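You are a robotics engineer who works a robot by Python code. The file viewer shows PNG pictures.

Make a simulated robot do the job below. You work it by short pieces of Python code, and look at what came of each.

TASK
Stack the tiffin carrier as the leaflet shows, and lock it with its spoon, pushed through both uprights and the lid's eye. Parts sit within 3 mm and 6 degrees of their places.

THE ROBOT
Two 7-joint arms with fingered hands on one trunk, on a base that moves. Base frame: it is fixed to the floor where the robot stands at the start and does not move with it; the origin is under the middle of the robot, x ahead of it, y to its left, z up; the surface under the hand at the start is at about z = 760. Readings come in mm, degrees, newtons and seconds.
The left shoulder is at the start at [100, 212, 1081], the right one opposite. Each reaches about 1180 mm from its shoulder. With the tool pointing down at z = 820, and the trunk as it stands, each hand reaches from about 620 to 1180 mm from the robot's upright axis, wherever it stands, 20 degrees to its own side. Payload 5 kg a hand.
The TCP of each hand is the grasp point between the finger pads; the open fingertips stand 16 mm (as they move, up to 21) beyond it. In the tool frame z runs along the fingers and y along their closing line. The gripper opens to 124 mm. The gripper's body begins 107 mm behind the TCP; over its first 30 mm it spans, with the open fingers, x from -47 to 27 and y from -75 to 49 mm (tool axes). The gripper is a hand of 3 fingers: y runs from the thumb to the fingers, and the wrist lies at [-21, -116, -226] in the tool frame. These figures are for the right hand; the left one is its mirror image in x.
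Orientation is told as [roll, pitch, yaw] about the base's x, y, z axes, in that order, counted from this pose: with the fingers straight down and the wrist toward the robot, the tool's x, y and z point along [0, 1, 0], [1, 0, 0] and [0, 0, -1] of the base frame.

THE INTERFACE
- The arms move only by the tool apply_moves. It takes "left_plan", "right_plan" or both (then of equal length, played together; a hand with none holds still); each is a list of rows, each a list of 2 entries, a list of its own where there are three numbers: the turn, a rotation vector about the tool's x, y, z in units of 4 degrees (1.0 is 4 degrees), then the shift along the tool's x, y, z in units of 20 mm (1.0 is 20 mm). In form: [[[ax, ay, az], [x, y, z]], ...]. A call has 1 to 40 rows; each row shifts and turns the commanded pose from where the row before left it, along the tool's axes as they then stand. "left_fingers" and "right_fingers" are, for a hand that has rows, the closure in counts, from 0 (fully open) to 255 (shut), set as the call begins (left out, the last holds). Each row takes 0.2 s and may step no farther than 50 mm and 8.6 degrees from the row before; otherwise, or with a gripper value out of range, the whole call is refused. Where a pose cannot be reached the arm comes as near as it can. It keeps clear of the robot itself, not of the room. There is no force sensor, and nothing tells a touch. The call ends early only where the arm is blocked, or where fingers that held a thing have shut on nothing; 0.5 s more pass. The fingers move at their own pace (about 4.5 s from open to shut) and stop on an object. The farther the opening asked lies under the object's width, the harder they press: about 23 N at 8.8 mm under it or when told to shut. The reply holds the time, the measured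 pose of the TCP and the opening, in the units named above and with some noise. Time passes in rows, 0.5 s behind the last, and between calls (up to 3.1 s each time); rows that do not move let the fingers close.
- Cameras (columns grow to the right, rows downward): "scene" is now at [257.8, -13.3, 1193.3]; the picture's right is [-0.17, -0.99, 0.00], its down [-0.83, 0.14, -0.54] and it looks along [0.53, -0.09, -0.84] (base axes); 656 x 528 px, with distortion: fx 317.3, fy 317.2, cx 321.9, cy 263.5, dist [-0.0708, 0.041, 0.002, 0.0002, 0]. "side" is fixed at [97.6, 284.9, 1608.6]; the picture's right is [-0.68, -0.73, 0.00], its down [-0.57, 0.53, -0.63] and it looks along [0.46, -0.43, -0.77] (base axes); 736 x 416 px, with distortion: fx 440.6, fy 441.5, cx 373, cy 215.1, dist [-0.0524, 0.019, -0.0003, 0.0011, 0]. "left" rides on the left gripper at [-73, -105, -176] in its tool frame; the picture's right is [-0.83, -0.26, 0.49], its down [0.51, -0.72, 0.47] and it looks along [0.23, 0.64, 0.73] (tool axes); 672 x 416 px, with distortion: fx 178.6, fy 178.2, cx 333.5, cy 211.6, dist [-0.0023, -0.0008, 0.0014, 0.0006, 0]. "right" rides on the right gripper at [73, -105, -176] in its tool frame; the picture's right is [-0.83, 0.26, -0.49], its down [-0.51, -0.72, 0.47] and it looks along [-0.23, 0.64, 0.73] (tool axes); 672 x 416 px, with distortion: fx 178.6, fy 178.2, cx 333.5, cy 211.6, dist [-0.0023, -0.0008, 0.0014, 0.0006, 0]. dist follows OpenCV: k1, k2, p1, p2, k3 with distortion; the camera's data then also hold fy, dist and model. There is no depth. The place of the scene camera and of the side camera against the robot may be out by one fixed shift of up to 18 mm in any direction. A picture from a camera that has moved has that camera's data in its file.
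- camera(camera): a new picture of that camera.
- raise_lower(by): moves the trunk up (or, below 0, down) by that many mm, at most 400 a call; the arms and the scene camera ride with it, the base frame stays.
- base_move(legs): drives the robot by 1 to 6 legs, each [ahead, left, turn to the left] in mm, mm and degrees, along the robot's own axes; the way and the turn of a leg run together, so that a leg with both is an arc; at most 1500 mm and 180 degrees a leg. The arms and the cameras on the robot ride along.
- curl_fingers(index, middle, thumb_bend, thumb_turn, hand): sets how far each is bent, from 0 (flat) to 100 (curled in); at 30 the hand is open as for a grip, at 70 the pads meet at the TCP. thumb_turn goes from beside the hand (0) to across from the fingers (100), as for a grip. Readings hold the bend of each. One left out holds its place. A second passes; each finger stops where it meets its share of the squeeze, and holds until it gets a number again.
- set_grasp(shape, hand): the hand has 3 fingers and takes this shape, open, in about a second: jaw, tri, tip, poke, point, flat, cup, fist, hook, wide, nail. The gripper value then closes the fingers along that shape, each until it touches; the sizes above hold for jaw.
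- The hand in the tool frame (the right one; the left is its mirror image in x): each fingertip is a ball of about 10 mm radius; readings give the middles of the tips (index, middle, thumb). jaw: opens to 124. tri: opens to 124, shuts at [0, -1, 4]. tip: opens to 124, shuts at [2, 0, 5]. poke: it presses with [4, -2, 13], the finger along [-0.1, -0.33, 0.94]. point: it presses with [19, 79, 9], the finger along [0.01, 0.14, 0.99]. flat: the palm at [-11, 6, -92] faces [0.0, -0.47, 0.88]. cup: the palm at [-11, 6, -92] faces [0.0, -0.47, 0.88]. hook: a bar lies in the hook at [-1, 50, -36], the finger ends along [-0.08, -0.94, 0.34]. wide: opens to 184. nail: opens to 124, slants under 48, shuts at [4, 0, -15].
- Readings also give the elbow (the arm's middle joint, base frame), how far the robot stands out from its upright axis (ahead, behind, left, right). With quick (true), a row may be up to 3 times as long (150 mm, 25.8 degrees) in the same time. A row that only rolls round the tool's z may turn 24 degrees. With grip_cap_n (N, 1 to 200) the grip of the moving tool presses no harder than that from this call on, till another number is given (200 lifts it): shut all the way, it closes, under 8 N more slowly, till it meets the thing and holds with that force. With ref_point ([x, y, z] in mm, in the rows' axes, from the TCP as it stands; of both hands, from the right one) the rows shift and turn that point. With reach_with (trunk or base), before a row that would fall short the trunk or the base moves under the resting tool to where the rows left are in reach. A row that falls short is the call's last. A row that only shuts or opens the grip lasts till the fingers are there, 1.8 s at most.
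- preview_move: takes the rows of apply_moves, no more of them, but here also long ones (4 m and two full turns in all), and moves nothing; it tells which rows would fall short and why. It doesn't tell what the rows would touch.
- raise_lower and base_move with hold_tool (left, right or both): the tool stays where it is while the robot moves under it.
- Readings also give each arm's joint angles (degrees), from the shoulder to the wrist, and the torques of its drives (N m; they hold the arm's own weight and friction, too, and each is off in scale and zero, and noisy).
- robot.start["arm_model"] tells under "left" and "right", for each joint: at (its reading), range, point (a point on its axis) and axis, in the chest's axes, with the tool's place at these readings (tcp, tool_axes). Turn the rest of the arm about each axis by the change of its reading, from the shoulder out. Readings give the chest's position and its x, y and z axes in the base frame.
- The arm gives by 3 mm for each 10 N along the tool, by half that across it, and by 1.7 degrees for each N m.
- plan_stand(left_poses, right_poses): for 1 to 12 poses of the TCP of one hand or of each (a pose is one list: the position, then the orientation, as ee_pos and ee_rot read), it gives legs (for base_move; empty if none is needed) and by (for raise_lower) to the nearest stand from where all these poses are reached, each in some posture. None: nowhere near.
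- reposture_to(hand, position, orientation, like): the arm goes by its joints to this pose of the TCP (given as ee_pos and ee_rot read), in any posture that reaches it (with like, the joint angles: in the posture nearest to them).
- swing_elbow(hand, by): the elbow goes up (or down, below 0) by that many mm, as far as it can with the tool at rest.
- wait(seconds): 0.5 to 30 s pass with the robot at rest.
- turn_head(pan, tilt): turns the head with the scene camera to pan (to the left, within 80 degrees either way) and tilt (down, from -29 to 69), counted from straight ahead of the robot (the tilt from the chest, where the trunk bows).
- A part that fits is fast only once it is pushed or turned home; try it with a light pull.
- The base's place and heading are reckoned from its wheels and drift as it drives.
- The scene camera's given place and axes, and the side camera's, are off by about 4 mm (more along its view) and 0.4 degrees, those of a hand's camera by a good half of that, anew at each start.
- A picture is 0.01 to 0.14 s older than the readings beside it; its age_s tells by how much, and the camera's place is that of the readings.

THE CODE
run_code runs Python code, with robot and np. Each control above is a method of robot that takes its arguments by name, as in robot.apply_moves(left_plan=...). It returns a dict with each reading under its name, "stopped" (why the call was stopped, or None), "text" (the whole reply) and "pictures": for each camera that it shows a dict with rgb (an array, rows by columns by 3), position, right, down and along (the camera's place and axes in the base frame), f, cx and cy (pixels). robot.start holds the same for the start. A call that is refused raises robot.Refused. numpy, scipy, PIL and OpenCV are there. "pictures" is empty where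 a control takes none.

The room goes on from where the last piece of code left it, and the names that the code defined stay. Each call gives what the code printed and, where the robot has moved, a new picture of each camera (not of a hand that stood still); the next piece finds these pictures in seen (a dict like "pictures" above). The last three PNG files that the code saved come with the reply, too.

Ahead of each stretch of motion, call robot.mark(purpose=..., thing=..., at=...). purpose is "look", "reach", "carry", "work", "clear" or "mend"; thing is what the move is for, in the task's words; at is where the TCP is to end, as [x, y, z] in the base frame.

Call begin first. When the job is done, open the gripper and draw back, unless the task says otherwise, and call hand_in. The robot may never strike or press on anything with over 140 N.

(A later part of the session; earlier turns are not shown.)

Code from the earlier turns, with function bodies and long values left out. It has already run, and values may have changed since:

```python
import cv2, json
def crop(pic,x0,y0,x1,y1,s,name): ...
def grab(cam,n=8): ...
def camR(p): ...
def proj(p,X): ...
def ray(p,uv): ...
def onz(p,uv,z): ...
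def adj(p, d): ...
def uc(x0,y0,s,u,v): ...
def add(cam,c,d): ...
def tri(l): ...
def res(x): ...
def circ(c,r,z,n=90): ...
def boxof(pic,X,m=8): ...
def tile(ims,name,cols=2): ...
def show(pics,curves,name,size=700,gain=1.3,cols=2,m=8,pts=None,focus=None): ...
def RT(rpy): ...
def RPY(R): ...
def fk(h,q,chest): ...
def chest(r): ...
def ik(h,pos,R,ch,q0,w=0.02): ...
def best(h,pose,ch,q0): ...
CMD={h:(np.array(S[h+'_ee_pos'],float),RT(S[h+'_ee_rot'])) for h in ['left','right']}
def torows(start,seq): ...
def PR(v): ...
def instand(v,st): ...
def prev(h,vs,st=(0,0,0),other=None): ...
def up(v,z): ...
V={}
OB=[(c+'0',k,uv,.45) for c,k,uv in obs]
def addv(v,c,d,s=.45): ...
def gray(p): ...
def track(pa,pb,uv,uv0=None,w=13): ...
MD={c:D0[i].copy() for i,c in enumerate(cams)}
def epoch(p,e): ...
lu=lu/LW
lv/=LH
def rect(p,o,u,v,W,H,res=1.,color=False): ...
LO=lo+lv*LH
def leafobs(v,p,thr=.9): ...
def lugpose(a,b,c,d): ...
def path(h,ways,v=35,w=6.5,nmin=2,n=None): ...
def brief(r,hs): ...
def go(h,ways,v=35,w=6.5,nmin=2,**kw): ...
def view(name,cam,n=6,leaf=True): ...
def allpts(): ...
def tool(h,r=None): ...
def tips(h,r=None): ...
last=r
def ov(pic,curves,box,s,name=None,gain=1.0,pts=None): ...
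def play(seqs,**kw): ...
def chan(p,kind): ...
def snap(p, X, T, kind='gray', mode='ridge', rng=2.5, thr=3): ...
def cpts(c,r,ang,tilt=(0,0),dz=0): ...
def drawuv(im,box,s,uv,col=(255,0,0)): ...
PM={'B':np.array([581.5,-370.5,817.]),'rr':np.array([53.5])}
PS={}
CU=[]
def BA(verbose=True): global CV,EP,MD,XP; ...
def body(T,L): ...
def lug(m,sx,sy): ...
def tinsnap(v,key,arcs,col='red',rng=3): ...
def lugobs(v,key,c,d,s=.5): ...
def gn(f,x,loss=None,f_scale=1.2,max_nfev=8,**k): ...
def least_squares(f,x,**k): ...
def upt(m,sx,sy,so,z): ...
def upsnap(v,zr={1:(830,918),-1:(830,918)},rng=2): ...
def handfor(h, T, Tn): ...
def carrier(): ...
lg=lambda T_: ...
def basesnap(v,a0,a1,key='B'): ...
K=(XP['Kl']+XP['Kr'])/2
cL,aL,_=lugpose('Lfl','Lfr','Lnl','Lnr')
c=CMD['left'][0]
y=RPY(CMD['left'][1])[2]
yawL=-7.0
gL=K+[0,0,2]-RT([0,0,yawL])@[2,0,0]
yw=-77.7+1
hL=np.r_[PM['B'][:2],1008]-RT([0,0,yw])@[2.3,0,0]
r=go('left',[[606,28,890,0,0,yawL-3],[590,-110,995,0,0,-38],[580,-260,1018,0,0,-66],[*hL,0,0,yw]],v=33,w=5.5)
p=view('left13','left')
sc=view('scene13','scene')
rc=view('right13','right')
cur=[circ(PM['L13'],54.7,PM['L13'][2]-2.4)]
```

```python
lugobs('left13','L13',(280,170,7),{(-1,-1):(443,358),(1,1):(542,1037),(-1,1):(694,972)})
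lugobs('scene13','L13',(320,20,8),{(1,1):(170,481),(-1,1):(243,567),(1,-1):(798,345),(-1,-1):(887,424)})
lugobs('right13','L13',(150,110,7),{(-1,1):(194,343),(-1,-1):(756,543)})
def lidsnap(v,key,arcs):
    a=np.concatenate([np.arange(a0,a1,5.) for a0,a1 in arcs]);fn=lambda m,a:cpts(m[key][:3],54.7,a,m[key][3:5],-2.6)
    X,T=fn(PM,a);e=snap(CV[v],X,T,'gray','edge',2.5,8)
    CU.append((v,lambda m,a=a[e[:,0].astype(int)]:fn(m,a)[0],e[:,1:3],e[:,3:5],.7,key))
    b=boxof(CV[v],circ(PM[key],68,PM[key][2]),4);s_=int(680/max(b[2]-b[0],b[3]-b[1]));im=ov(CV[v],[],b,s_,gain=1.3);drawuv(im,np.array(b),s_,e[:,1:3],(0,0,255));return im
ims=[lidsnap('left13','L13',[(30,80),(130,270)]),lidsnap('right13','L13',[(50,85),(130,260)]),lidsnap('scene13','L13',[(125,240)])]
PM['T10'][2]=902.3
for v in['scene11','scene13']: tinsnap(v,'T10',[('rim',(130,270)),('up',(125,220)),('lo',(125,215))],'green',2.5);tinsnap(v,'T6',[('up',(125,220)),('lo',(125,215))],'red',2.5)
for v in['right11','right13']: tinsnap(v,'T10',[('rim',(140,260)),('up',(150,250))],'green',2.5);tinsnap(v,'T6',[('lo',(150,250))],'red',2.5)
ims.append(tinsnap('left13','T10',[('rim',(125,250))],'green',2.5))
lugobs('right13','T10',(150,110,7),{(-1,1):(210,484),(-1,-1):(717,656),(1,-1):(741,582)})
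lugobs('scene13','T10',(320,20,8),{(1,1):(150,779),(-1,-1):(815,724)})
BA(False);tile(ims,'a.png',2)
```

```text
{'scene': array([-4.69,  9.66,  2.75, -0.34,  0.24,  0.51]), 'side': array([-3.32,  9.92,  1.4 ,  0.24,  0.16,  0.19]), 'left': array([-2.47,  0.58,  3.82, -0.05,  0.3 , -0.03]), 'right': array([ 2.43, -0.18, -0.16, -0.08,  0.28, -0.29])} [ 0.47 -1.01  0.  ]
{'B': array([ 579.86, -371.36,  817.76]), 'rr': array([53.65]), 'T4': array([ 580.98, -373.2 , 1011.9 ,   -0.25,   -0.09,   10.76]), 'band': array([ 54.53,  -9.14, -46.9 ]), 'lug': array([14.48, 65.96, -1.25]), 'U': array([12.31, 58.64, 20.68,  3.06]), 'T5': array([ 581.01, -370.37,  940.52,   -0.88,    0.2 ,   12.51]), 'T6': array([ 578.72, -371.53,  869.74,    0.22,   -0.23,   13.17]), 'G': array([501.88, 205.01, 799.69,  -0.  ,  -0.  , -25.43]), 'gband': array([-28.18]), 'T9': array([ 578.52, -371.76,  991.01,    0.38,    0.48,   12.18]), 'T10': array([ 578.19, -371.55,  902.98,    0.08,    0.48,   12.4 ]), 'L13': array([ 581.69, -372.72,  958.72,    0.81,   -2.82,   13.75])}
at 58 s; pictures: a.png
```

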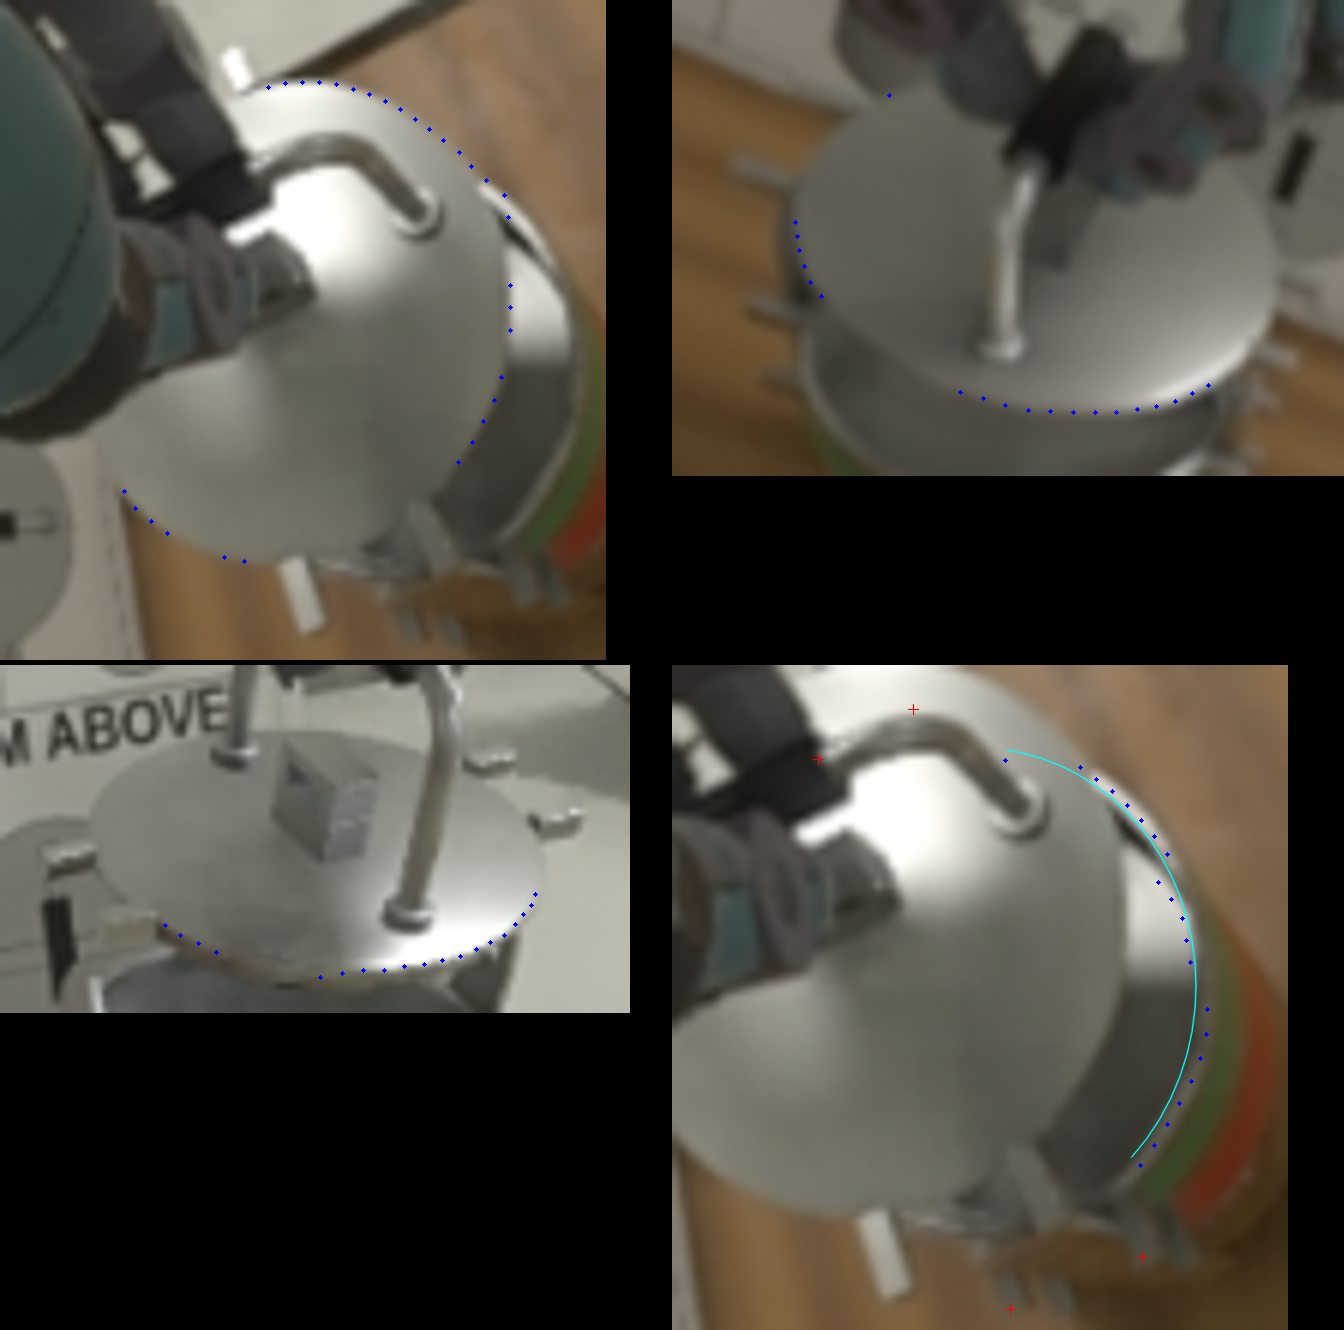

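```python
T=PM['L13'];w1=handfor('left',T,[579.2,-371.6,908.8,.2,-.4,12.4]);w0=w1.copy();w0[2]=CMD['left'][0][2]-11;print(w1)
robot.mark(purpose='carry',thing='lid',at=list(w1[:3]))
r=go('left',[w0,w1],v=7,w=2)
p=view('left14','left');sc=view('scene14','scene');rc=view('right14','right')
PM['L14']=np.array([579,-371.5,910,0,0,12.3])
cur=[circ(PM['L14'],54.7,PM['L14'][2]-2.6)]
ov(p,cur,(280,170,440,340),7,'a.png',1.3,lg(PM['L14']));
ov(sc,[],(320,40,460,190),8,'b.png',1.3,lg(PM['L14']));
ov(rc,cur,(150,110,300,250),7,'c.png',1.3,lg(PM['L14']));
```

```text
[ 576.35 -371.57  958.25   -2.5    -0.03  -78.05]
stopped None t 60.8
left [575.9, -372.1, 960.4] [-2.4, -0.1, -77.8] w 11.6 tips [[-7.9, 13.8, 4.7], [16.6, 13.8, 4.1], [0.5, -15.3, 3.7]] 
  q [131.5, 22.1, -84.8, 97.9, 98.9, -59.3, -1.2] tq [46.3, -0.14, 23.77, -4.28, -0.3, 0.88, 0.16] elb [446.5, 169.5, 1133.8] chest [-26.8, -190.2, 1097.9]
  meas-cmd [-0.45 -0.53  2.15] [ 0.1  -0.07  0.25]
leaf pts 5
leaf pts 11
leaf pts 10
at 61 s; pictures: scene, left, side, a.png, b.png, c.png
```

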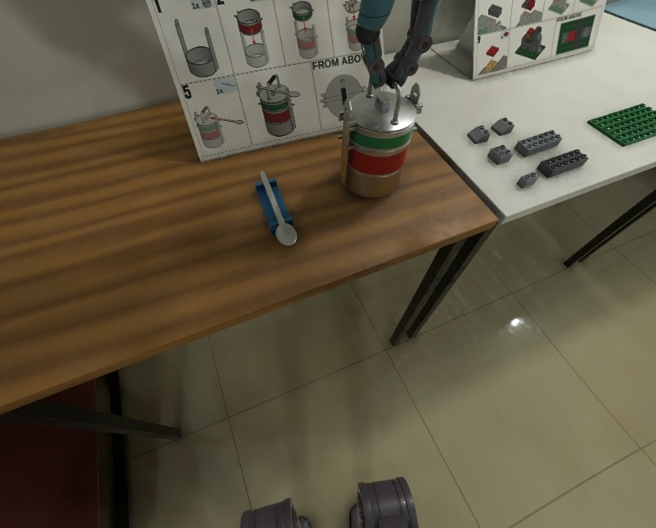

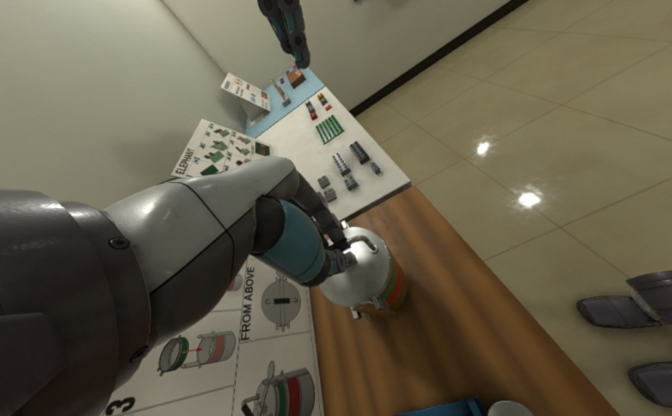

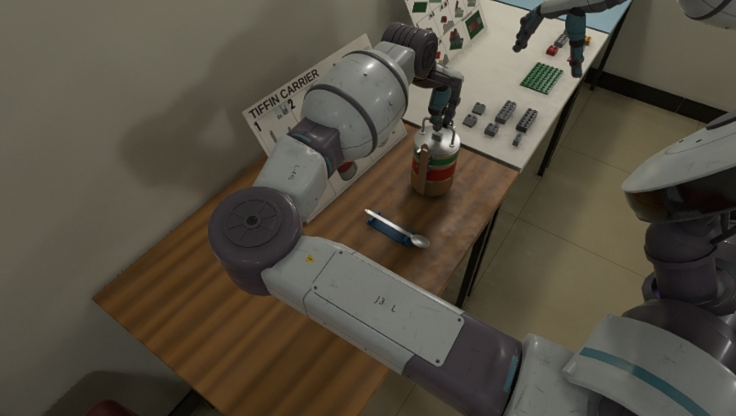

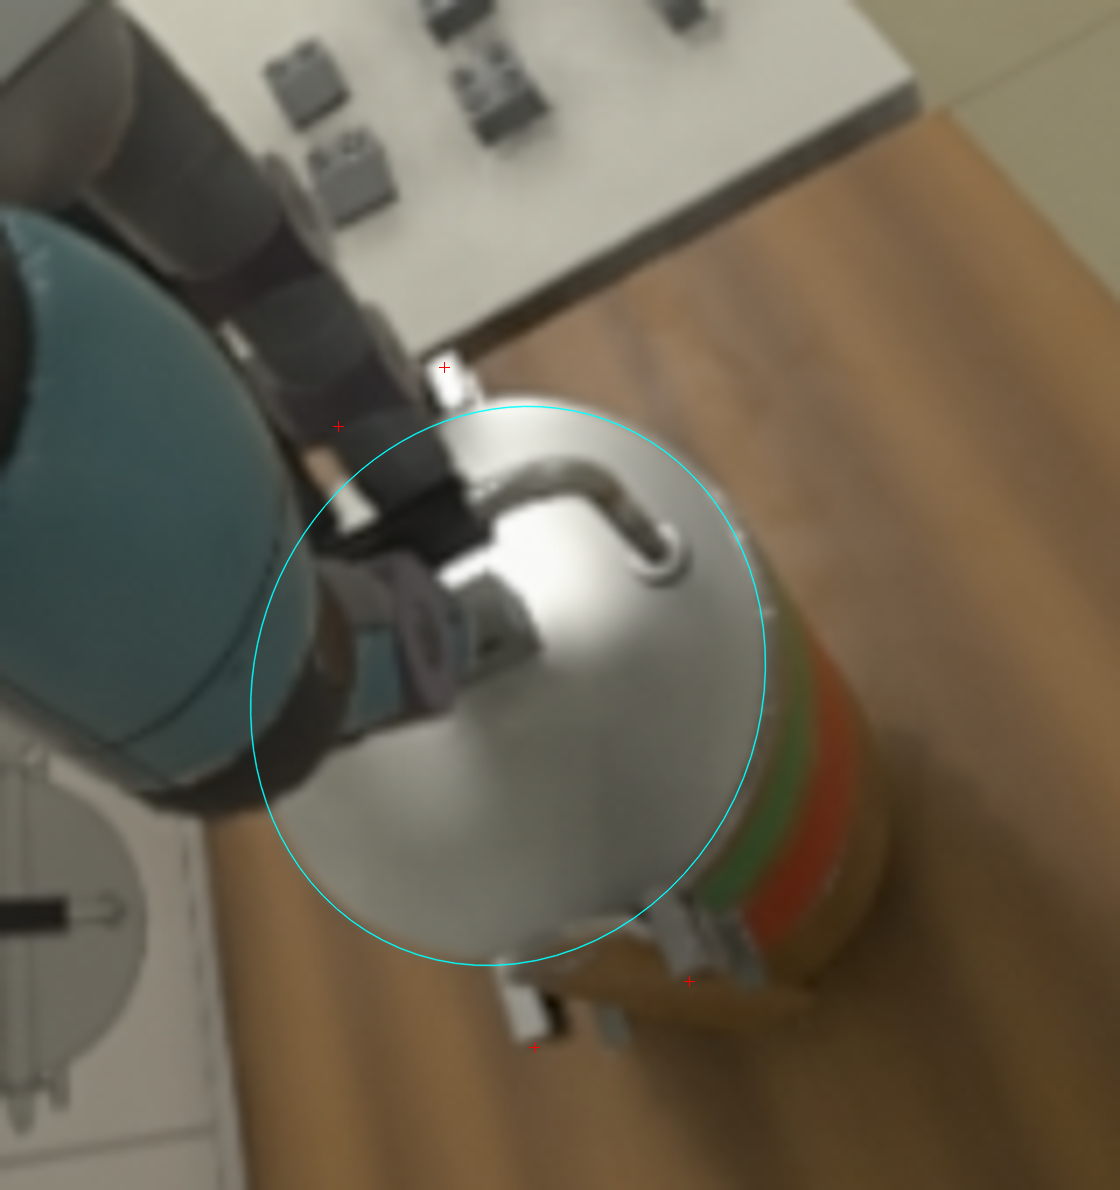

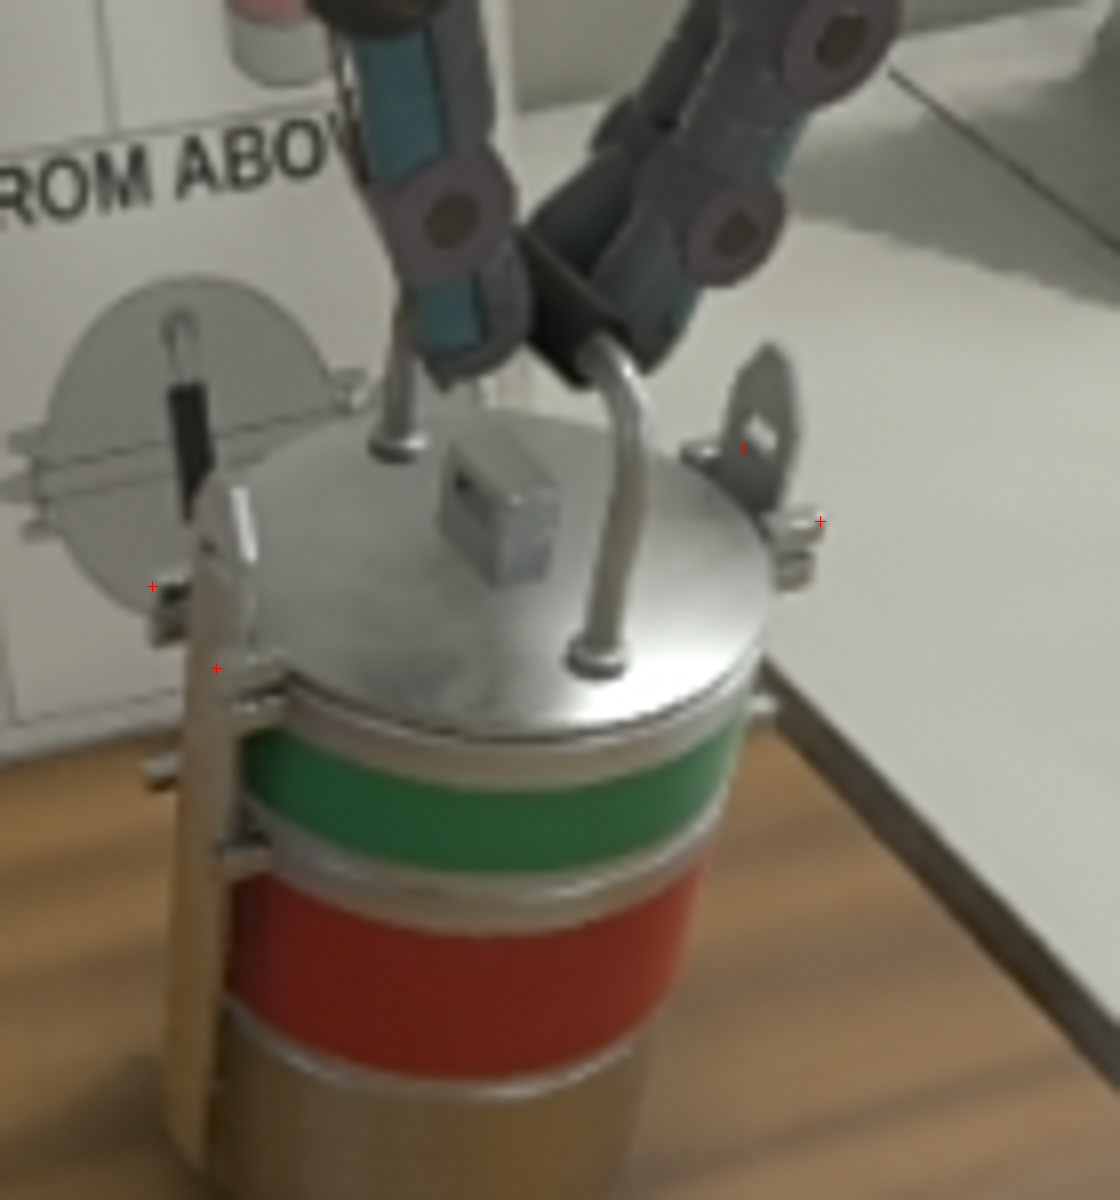

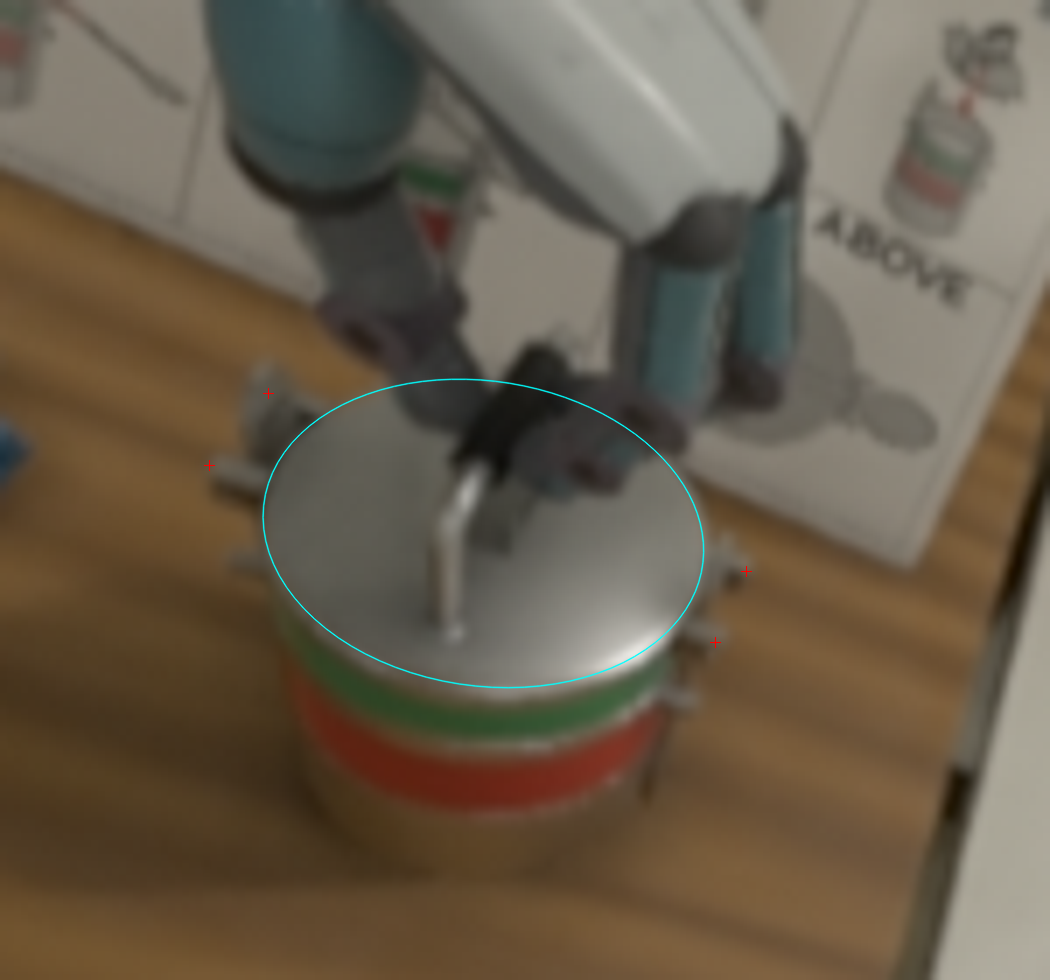

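```python
w=np.r_[CMD['left'][0],RPY(CMD['left'][1])];w[2]-=3
robot.mark(purpose='carry',thing='lid',at=list(w[:3]))
r=go('left',[w],v=3)
sc=adj(grab('scene'),MD['scene'])
ov(sc,[],(320,40,460,190),8,'b.png',1.3);
# the leaflet's view from above, rectified
ims=[np.clip(rect(CV[v],LO+255*lu-185*lv,lu,-lv,160,105,res=.2,color=True)*1.4,0,255).astype(np.uint8) for v in['scene0','scene1','left5','left11']]
tile(ims,'a.png',2)
```

```text
stopped None t 61.5
left [575.7, -371.6, 959.9] [-2.2, -0.3, -77.7] w 12.0 tips [[-7.9, 13.8, 4.7], [16.6, 13.8, 4.1], [0.5, -15.3, 3.7]] 
  q [131.4, 22.2, -84.8, 98.0, 98.8, -59.2, -1.2] tq [43.22, 0.0, 20.02, -2.69, -0.19, -0.1, -0.04] elb [445.0, 168.9, 1131.6] chest [-27.1, -190.1, 1098.0]
  meas-cmd [-0.65 -0.03  4.65] [ 0.3  -0.27  0.35]
at 62 s; pictures: scene, side, b.png, a.png
```

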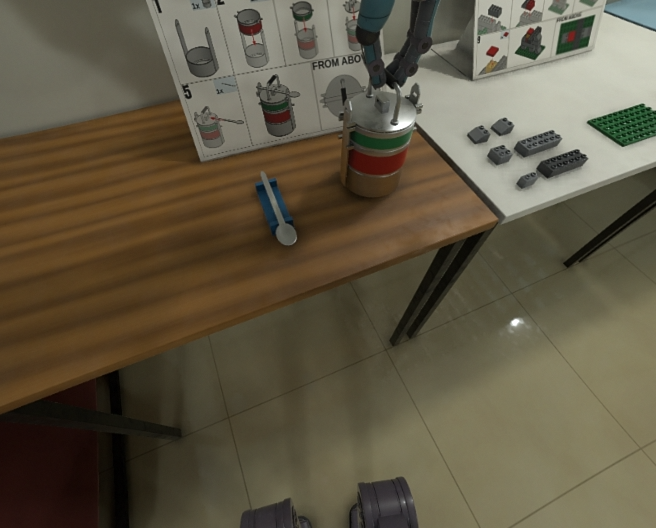

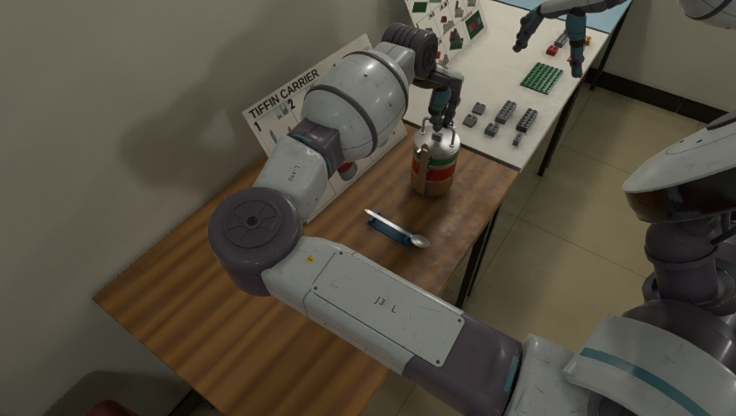

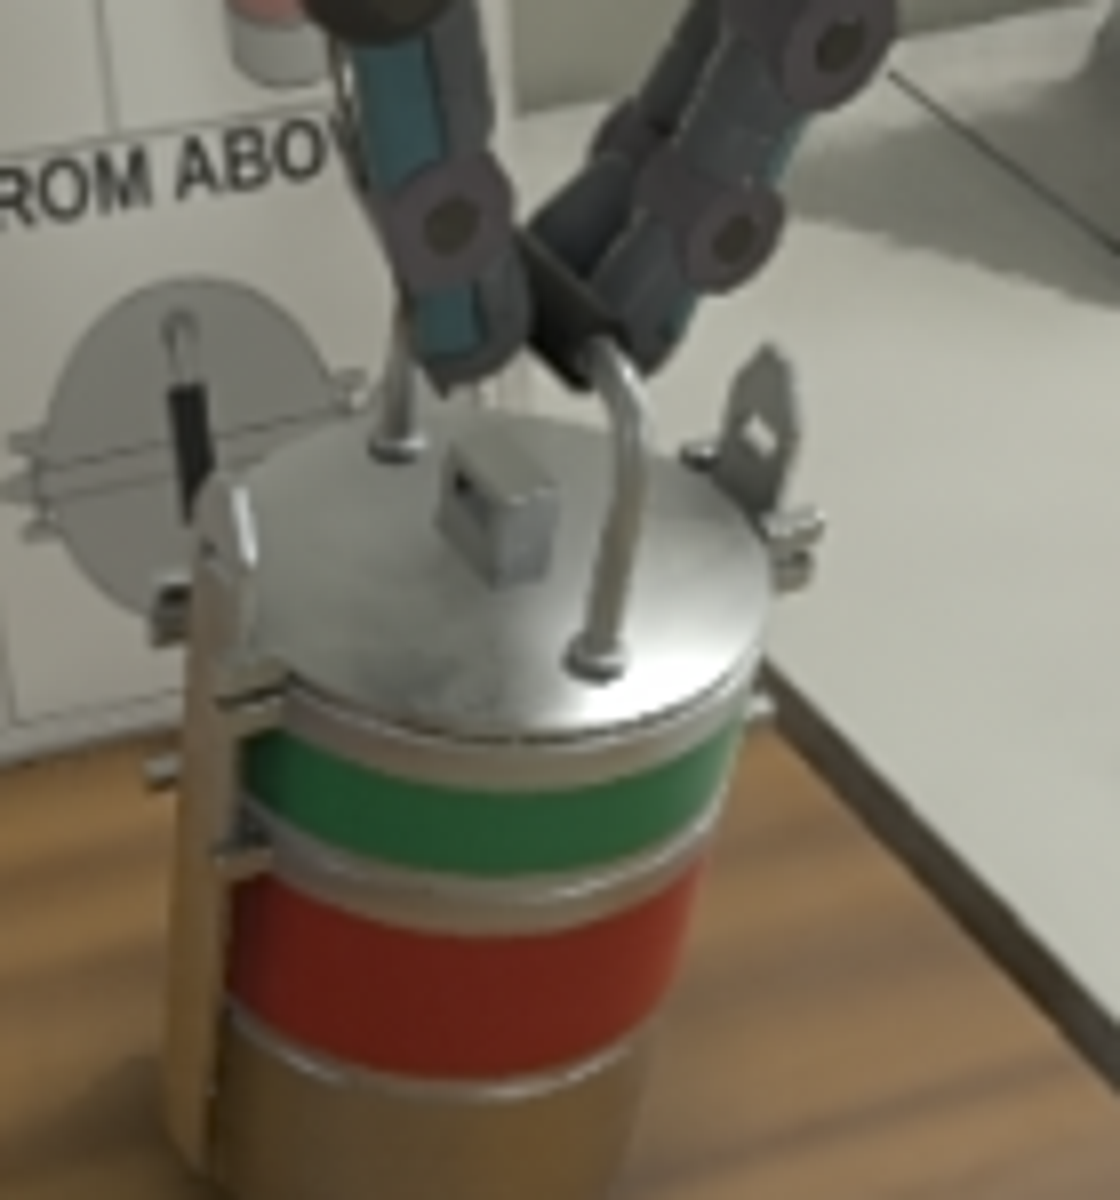

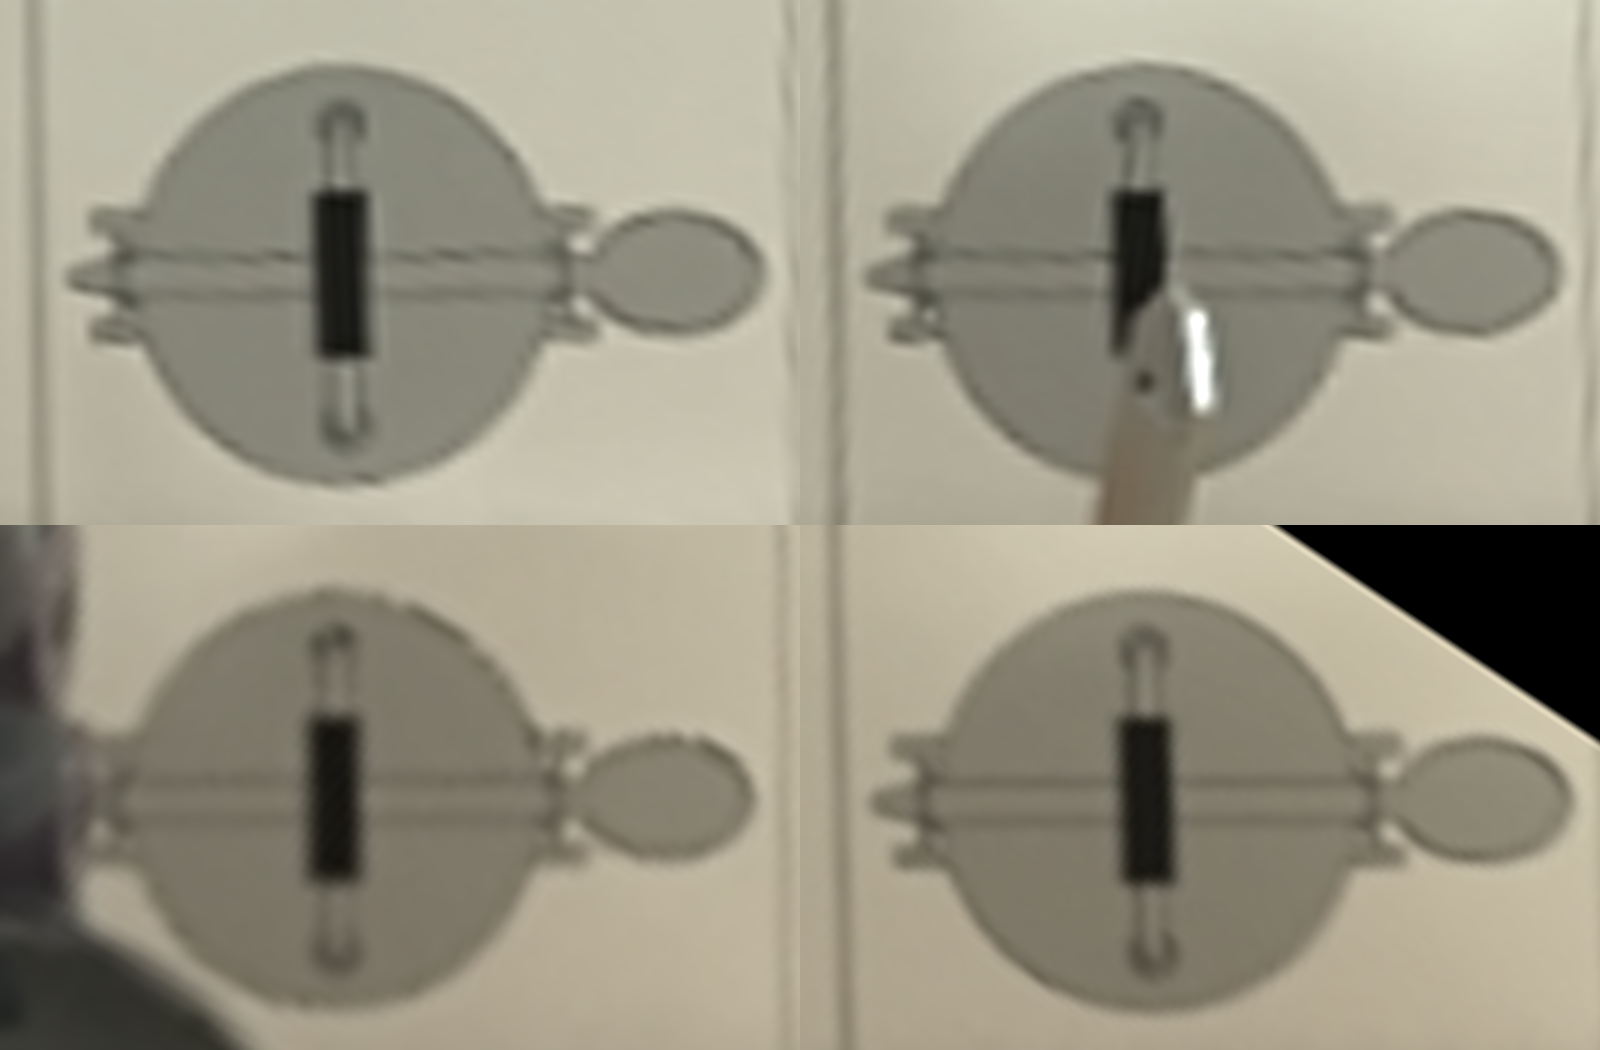

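```python
PM['S']=np.array([459,-196.5,783,0,0,10.3]);PS['S']=(PM['S'].copy(),np.array([20,20,20,.1,.1,5]))
PM['sp']=np.array([158.5,4.9,23,16.2,2.5]);PS['sp']=(PM['sp'].copy(),np.array([1.5,.5,.7,.7,3]))  # tip x, half width, bowl a, b, rim height
TH=1.3
def bowl(m,key,a):
    a=np.radians(a);s=m['sp'];L=np.c_[s[2]*np.cos(a),s[3]*np.sin(a),np.full(len(a),s[4])];X=body(m[key],L)
    T=body(m[key],L+np.c_[-s[2]*np.sin(a),s[3]*np.cos(a),0*a]/20)-X;return X,T
def hedge(m,key,x,sy,z=TH):
    x=np.atleast_1d(x).astype(float);L=np.c_[x,np.full(len(x),sy*m['sp'][1]),np.full(len(x),z)];X=body(m[key],L);return X,body(m[key],L+[1,0,0])-X
def spoonlines(T):
    s=PM['sp'];m=dict(PM);m['_']=T
    return [body(T,[[22,s[1],TH],[s[0]-9,s[1],TH],[s[0],2,TH],[s[0],-2,TH],[s[0]-9,-s[1],TH],[22,-s[1],TH]]),bowl(m,'_',np.arange(0,361,10))[0]]
def spsnap(v,key,barcs=((25,335),),xr=(40,145),sides=(1,-1),rng=2,thr=8):
    p=CV[v];E=[]
    for a0,a1 in barcs:
        a=np.arange(a0,a1,12.);X,T=bowl(PM,key,a);e=snap(p,X,T,'gray','edge',rng,thr)
        if len(e): CU.append((v,lambda m,a=a[e[:,0].astype(int)]:bowl(m,key,a)[0],e[:,1:3],e[:,3:5],.6,key));E.append(e[:,1:3])
    for sy in sides:
        x=np.arange(*xr,7.);X,T=hedge(PM,key,x,sy);e=snap(p,X,T,'gray','edge',rng,thr)
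        if len(e): CU.append((v,lambda m,x=x[e[:,0].astype(int)],sy=sy:hedge(m,key,x,sy)[0],e[:,1:3],e[:,3:5],.6,key));E.append(e[:,1:3])
    return np.vstack(E)
def spshow(v,key,E=None,size=480):
    cur=spoonlines(PM[key]);b=boxof(CV[v],np.vstack(cur),5);s_=max(1,int(size/max(b[2]-b[0],b[3]-b[1])));im=ov(CV[v],cur,b,s_,gain=1.2)
    if E is not None: drawuv(im,np.array(b),s_,E,(255,0,0))
    return im
vs=['scene0','scene4','right0','left6','left7','left8','left10','left11']
EE={v:spsnap(v,'S',barcs=((25,335),) if v!='left11' else ((25,60),(290,335))) for v in vs}
for v,k,uv,s_ in OB:
    if k=='Stip': CU.append((v,lambda m:body(m['S'],[m['sp'][0],0,TH]),np.array([uv]),None,.5,'St'))
BA(False)
tile([spshow(v,'S',EE[v]) for v in vs],'a.png',3)
```

```text
{'scene': array([-4.43, 10.06,  2.1 , -0.34,  0.24,  0.51]), 'side': array([-2.94, 10.49,  0.66,  0.26,  0.16,  0.2 ]), 'left': array([-2.31,  0.83,  2.95, -0.06,  0.28, -0.03]), 'right': array([ 2.57,  0.37, -0.87, -0.07,  0.29, -0.29])} [ 0.45 -0.9  -0.  ]
{'B': array([ 579.16, -371.56,  818.07]), 'rr': array([53.68]), 'T4': array([ 580.33, -373.38, 1012.24,   -0.25,   -0.08,   10.76]), 'band': array([ 54.57,  -9.12, -46.87]), 'lug': array([14.49, 65.99, -1.27]), 'U': array([12.3 , 58.64, 20.69,  3.06]), 'T5': array([ 580.32, -370.59,  940.83,   -0.87,    0.2 ,   12.52]), 'T6': array([ 578.06, -371.73,  870.01,    0.23,   -0.22,   13.14]), 'G': array([501.31, 205.08, 799.7 ,  -0.  ,  -0.  , -25.51]), 'gband': array([-28.17]), 'T9': array([ 577.85, -371.97,  991.31,    0.39,    0.47,   12.2 ]), 'T10': array([ 577.5 , -371.72,  903.31,    0.09,    0.45,   12.41]), 'L13': array([ 580.99, -372.85,  959.07,    0.82,   -2.9 ,   13.72]), 'L14': array([ 579. , -371.5,  910. ,    0. ,    0. ,   12.3]), 'S': array([ 458.26, -196.93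,  782.78,    0.07,    0.02,   10.18]), 'sp': array([159.1 ,   5.22,  23.11,  16.24,   1.55])}
at 62 s; pictures: a.png
```

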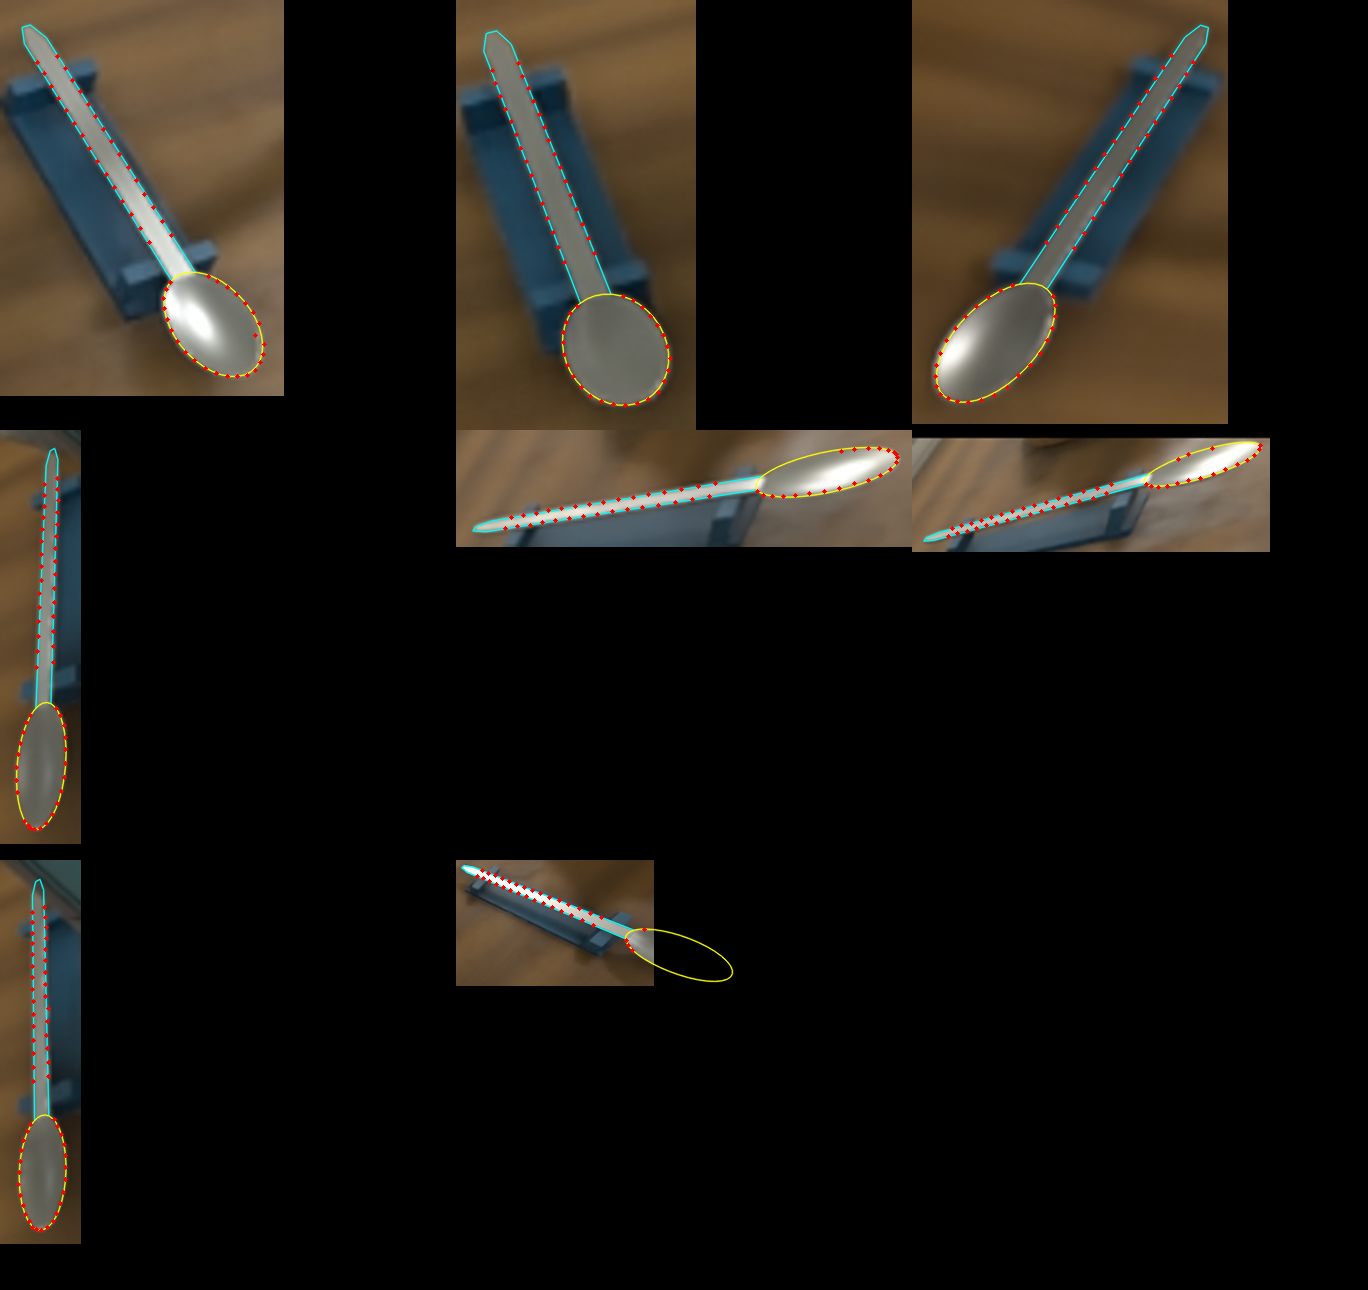

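```python
SP=np.array([[9,71,4,12],[-16,72,5,12],[0,-72,2,14],[0,-72,-30,18],[0,-60,-80,25],[0,65,-30,30],[0,35,-80,35],[-10,-15,-110,45],[-15,-60,-150,50],[-21,-116,-226,60],[73,-105,-176,30.]])
def sph(h,v):
    P_,R_=PR(v);L=SP[:,:3]*([1,1,1] if h=='right' else [-1,1,1]);return P_+L@R_.T
def cf(L): return body(np.r_[PM['B'][:2],0,0,0,PM['U'][0]],L)   # carrier frame
Ls=np.vstack([sph('left',[*cf([0,a,z])[0],0,0,12.3]) for a in(-235,-180,-130,-88) for z in(925,990)]);Lr=np.tile(SP[:,3],8)
Pr,Rr=tool('right');pr=V['right14']['pic'];camL=(Rr.T@(pr['position']-Pr),Rr.T@camR(pr))
def rcam(v):
    P_,R_=PR(v);q=dict(pr);q['position']=P_+R_@camL[0];q['right'],q['down'],q['along']=(R_@camL[1]).T;return q
rng_=np.random.default_rng(0);cands=[]
tg=cf([[0,-60,921],[0,0,921],[0,60,921],[0,-140,921],[0,-224,921]])
handmask=np.zeros((416,672),np.uint8);cv2.fillPoly(handmask,[np.array([(325,195),(375,148),(430,152),(672,180),(672,416),(560,416),(470,330),(415,270),(320,340),(292,325),(310,275),(345,225)])],1)
for i in range(40000):
    v=[rng_.uniform(350,560),rng_.uniform(-800,-480),rng_.uniform(850,1000),rng_.uniform(-15,15),rng_.uniform(-50,0),rng_.uniform(-25,40)]
    X=sph('right',v)
    if (X[:,2]-SP[:,3]).min()<830: continue
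    d=(np.linalg.norm(X[:,None]-Ls[None],axis=2)-SP[:,3][:,None]-Lr[None]).min()
    if d<60: continue
    q=rcam(v)
    if ((tg-q['position'])@q['along']).min()<30: continue
    uv=proj(q,tg[:4])
    if uv.min()<25 or uv[:,0].max()>650 or uv[:,1].max()>390 or handmask[uv[:,1].astype(int),uv[:,0].astype(int)].any(): continue
    res_=np.linalg.norm(proj(q,tg[0]+[0,0,1])-uv[0]);cands.append((res_,d,v,uv,q['position']))
cands.sort(key=lambda c:-c[0]);ch=chest(last);n=0
for res_,d,v,uv,cp_ in cands[:200]:
    q,e,m,el=best('right',v,ch,np.array(last['right_joint angles']))
    if e<1 and m>6:
        print(round(res_,2),round(d),np.round(v),uv.round(0).tolist(),cp_.round(0),q.round(0),el.round(0));n+=1
        if n>14: break
```

```text
0.96 92 [ 503. -747.  865.   14.   -4.    4.] [[149.0, 73.0], [98.0, 55.0], [45.0, 37.0], [213.0, 95.0]] [ 385. -726. 1046.] [ 19.  67.  35. 111.  83. -70.   8.] [ -35. -849.  915.]
0.94 95 [ 525. -755.  864.   14.   -4.    9.] [[153.0, 72.0], [107.0, 55.0], [60.0, 37.0], [212.0, 95.0]] [ 405. -745. 1045.] [ 23.  70.  28. 106.  88. -68.   1.] [ -15. -858.  937.]
0.91 93 [ 549. -746.  867.   14.  -15.    5.] [[134.0, 94.0], [82.0, 75.0], [27.0, 56.0], [199.0, 117.0]] [ 397. -733. 1021.] [ 21.  65.  31. 109.  84. -58.   2.] [ -31. -844.  902.]
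0.87 87 [ 464. -735.  870.   12.   -6.   -0.] [[167.0, 74.0], [115.0, 55.0], [59.0, 36.0], [228.0, 95.0]] [ 341. -701. 1045.] [ 15.  60.  43. 120.  76. -74.  13.] [ -68. -828.  874.]
0.83 86 [ 531. -759.  884.    8.  -16.    7.] [[147.0, 82.0], [97.0, 59.0], [44.0, 35.0], [208.0, 111.0]] [ 375. -734. 1032.] [ 19.  64.  36. 112.  81. -61.  -1.] [ -42. -840.  892.]
0.83 100 [ 460. -788.  906.   11.   -1.    1.] [[143.0, 75.0], [95.0, 59.0], [44.0, 41.0], [202.0, 96.0]] [ 350. -753. 1091.] [ 16.  65.  46. 112.  82. -80.   8.] [ -51. -847.  913.]
0.81 147 [ 364. -724.  867.   12.  -11.  -15.] [[158.0, 67.0], [101.0, 50.0], [33.0, 30.0], [220.0, 87.0]] [ 240. -655. 1032.] [  5.  44.  58. 137.  64. -79.  23.] [-162. -756.  800.]
0.81 69 [ 466. -721.  890.    7.  -12.   -2.] [[168.0, 82.0], [112.0, 58.0], [46.0, 31.0], [232.0, 110.0]] [ 329. -664. 1048.] [ 13.  59.  44. 126.  68. -72.  17.] [ -76. -824.  868.]
0.81 116 [ 409. -737.  864.   12.   -8.   -4.] [[177.0, 65.0], [127.0, 48.0], [72.0, 29.0], [234.0, 86.0]] [ 283. -692. 1035.] [ -4.  57.  57. 127.  76. -67.  16.] [-148. -819.  893.]
0.8 100 [ 539. -775.  868.   14.   -3.   20.] [[188.0, 69.0], [156.0, 53.0], [124.0, 37.0], [232.0, 91.0]] [ 422. -787. 1051.] [ 34.  75.  17.  96. 100. -71. -15.] [  16. -866.  968.]
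0.8 165 [ 389. -783.  870.   15.   -9.   -8.] [[142.0, 71.0], [93.0, 57.0], [37.0, 42.0], [201.0, 87.0]] [ 261. -739. 1040.] [  4.  50.  59. 123.  77. -75.  11.] [-147. -789.  836.]
0.8 102 [ 492. -785.  891.   13.   -4.    7.] [[158.0, 78.0], [116.0, 62.0], [72.0, 45.0], [212.0, 99.0]] [ 372. -767. 1072.] [ 24.  65.  37. 107.  85. -78.  -0.] [ -25. -845.  902.]
0.79 98 [ 540. -773.  873.   12.   -8.   16.] [[175.0, 76.0], [139.0, 58.0], [103.0, 41.0], [223.0, 99.0]] [ 406. -777. 1045.] [ 28.  71.  25. 101.  94. -68. -12.] [  -1. -858.  938.]
0.79 127 [ 403. -763.  887.   13.   -0.   -2.] [[173.0, 66.0], [129.0, 52.0], [81.0, 37.0], [228.0, 83.0]] [ 298. -728. 1075.] [  4.  60.  56. 120.  82. -80.  13.] [-109. -831.  895.]
0.78 77 [ 468. -751.  902.    9.   -1.    6.] [[180.0, 73.0], [136.0, 53.0], [88.0, 32.0], [235.0, 97.0]] [ 357. -718. 1085.] [ 19.  66.  41. 115.  81. -80.   8.] [ -37. -849.  916.]
at 62 s; pictures: none, as the robot has not moved
```

```python
print('white corner',tri([(CV['scene14'],(502,223)),(CV['left14'],(410,181)),(CV['left10'],(641,376))]))
vR=[480,-735,880,10,-14,2]
X=sph('right',vR);print((X[:,2]-SP[:,3]).min(),(np.linalg.norm(X[:,None]-Ls[None],axis=2)-SP[:,3][:,None]-Lr[None]).min(),proj(rcam(vR),tg).round(0).tolist(),rcam(vR)['position'])
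CMD['right']=(np.mean([tool('right')[0],CMD['right'][0]],0),CMD['right'][1]);print(CMD['right'][0],tool('right')[0])
Sx=PM['S'];yawS=Sx[5]-90
gS=Sx[:3]+[0,0,PM['sp'][4]-1+4]-RT([0,0,yawS])@[2,0,0];print(gS)
lw=[[576,-371,990,-1,0,-78],[*gS[:2],830,0,0,yawS],[*gS,0,0,yawS],[*gS[:2],900,0,0,yawS],[560,-400,1000,0,0,-25],[*cf([0,-235,925])[0],0,0,12.3],[*cf([0,-88,925])[0],0,0,12.3]]
print(robot.preview_move(left_plan=torows(CMD['left'],[PR(v) for v in lw]),right_plan=torows(CMD['right'],[CMD['right']]+[PR(vR)]*6))['text'])
```

```text
white corner [ 444.61 -597.67  744.8 ]
846.6705140089215 79.60183667220339 [[173.0, 89.0], [124.0, 69.0], [71.0, 47.0], [231.0, 113.0], [284.0, 135.0]] [ 332.2  -699.51 1035.29]
[ 467.1  -575.4  1087.85] [ 466.8 -575.7 1087.3]
[ 456.29 -197.28  787.33]
every row is in reach
left fingertips at the last pose, as now bent (base frame): [[614.0, -462.0, 922.0], [609.0, -439.0, 922.0], [584.0, -461.0, 923.0]]
right fingertips at the last pose, as now bent (base frame): [[550.0, -723.0, 894.0], [553.0, -747.0, 889.0], [411.0, -737.0, 860.0]]
at 62 s; pictures: scene, side
```

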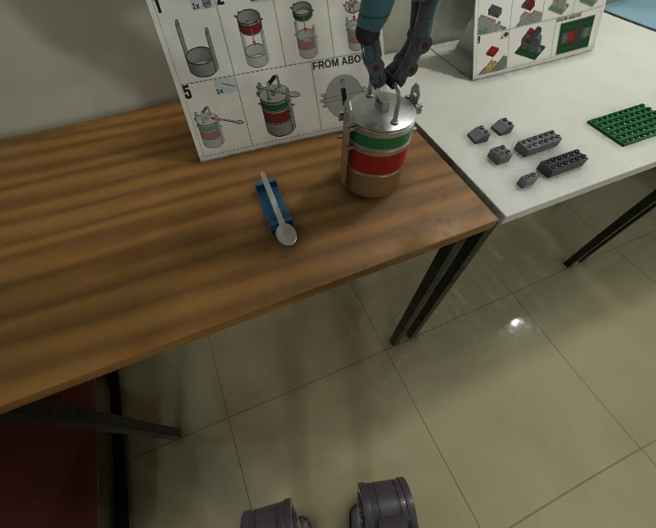

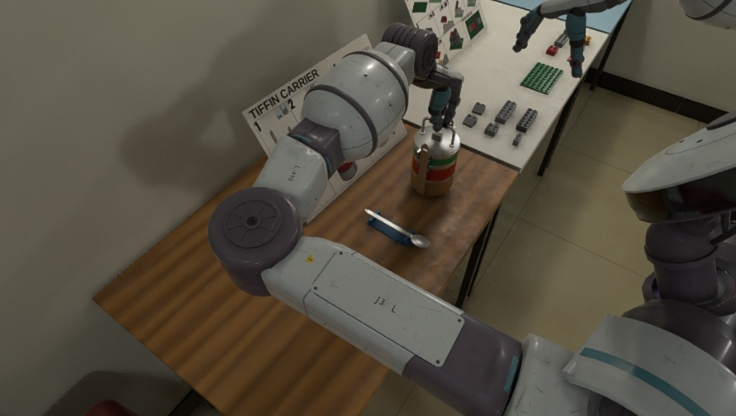

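```python
vR[2]=865
c=CMD['left'][0];o=RPY(CMD['left'][1])
robot.mark(purpose='clear',thing='lid',at=[c[0],c[1],990])
s=[PR([c[0],c[1],c[2]+d,*o]) for d in(2.5,4,4,4,4)]
r=play({'left':s},left_fingers=150)
assert r['left_gripper_width']>22
robot.mark(purpose='reach',thing='spoon',at=list(gS))
sl=path('left',[[574,-369,992,-1.5,0,-78],[515,-285,978,0,0,-79],[461,-205,890,0,0,yawS],[*gS[:2],825,0,0,yawS]],v=28)
sr=path('right',[[472,-660,1010,5,-6,1],vR],n=len(sl))
r=play({'left':sl,'right':sr})
p=view('left15','left');sc=view('scene15','scene');rc=view('right15','right',n=10);sd=view('side15','side')
ov(p,spoonlines(PM['S']),(250,190,400,340),7,'a.png',1.3,tips('left'));
ov(rc,[],(50,10,250,180),7,'b.png',1.3);
ov(sd,[],(400,105,480,205),11,'c.png',1.3);
```

```text
stopped None t 63.0
left [576.0, -371.8, 960.4] [-2.4, -0.1, -77.8] w 49.4 tips [[-8.7, 34.0, 4.8], [16.4, 34.0, 3.6], [0.4, -36.3, 3.2]] 
  q [131.4, 22.1, -84.7, 98.0, 98.9, -59.4, -1.1] tq [48.37, -1.72, 24.95, -3.84, 0.21, 0.91, 0.35] elb [447.0, 167.5, 1132.0] chest [-26.4, -190.2, 1097.9]
  meas-cmd [-0.35 -0.23  1.15] [ 0.1  -0.07  0.25]
stopped None t 66.7
left [457.2, -196.9, 825.3] [0.1, 0.0, -80.0] w 52.3 tips [[-8.9, 35.0, 5.3], [16.4, 34.0, 3.6], [1.3, -37.1, 3.1]] 
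  q [122.4, 47.3, -90.5, 126.4, 86.5, -52.0, -0.9] tq [35.38, -0.68, 22.29, -1.63, -0.39, 1.02, 0.04] elb [341.3, 347.3, 1062.2] chest [-27.0, -190.6, 1097.5]
right [481.5, -735.0, 863.1] [10.0, -14.1, 2.1] w 123.6 tips [[8.3, 71.4, 4.3], [-16.1, 71.7, 5.1], [-0.2, -71.8, 1.7]] 
  q [28.2, 46.6, 40.2, 120.8, 68.3, -79.8, 2.3] tq [10.58, 29.62, 8.74, 9.51, 0.07, 1.71, -0.21] elb [-24.4, -765.7, 770.3] chest [-27.0, -190.6, 1097.5]
  meas-cmd [0.91 0.38 0.3 ] [ 0.1   0.   -0.18]
  meas-cmd [ 1.5  0.  -1.9] [ 0.  -0.1  0.1]
leaf pts 1
leaf pts 9
leaf pts 9
leaf pts 20
at 67 s; pictures: scene, right, left, side, a.png, b.png, c.png
```

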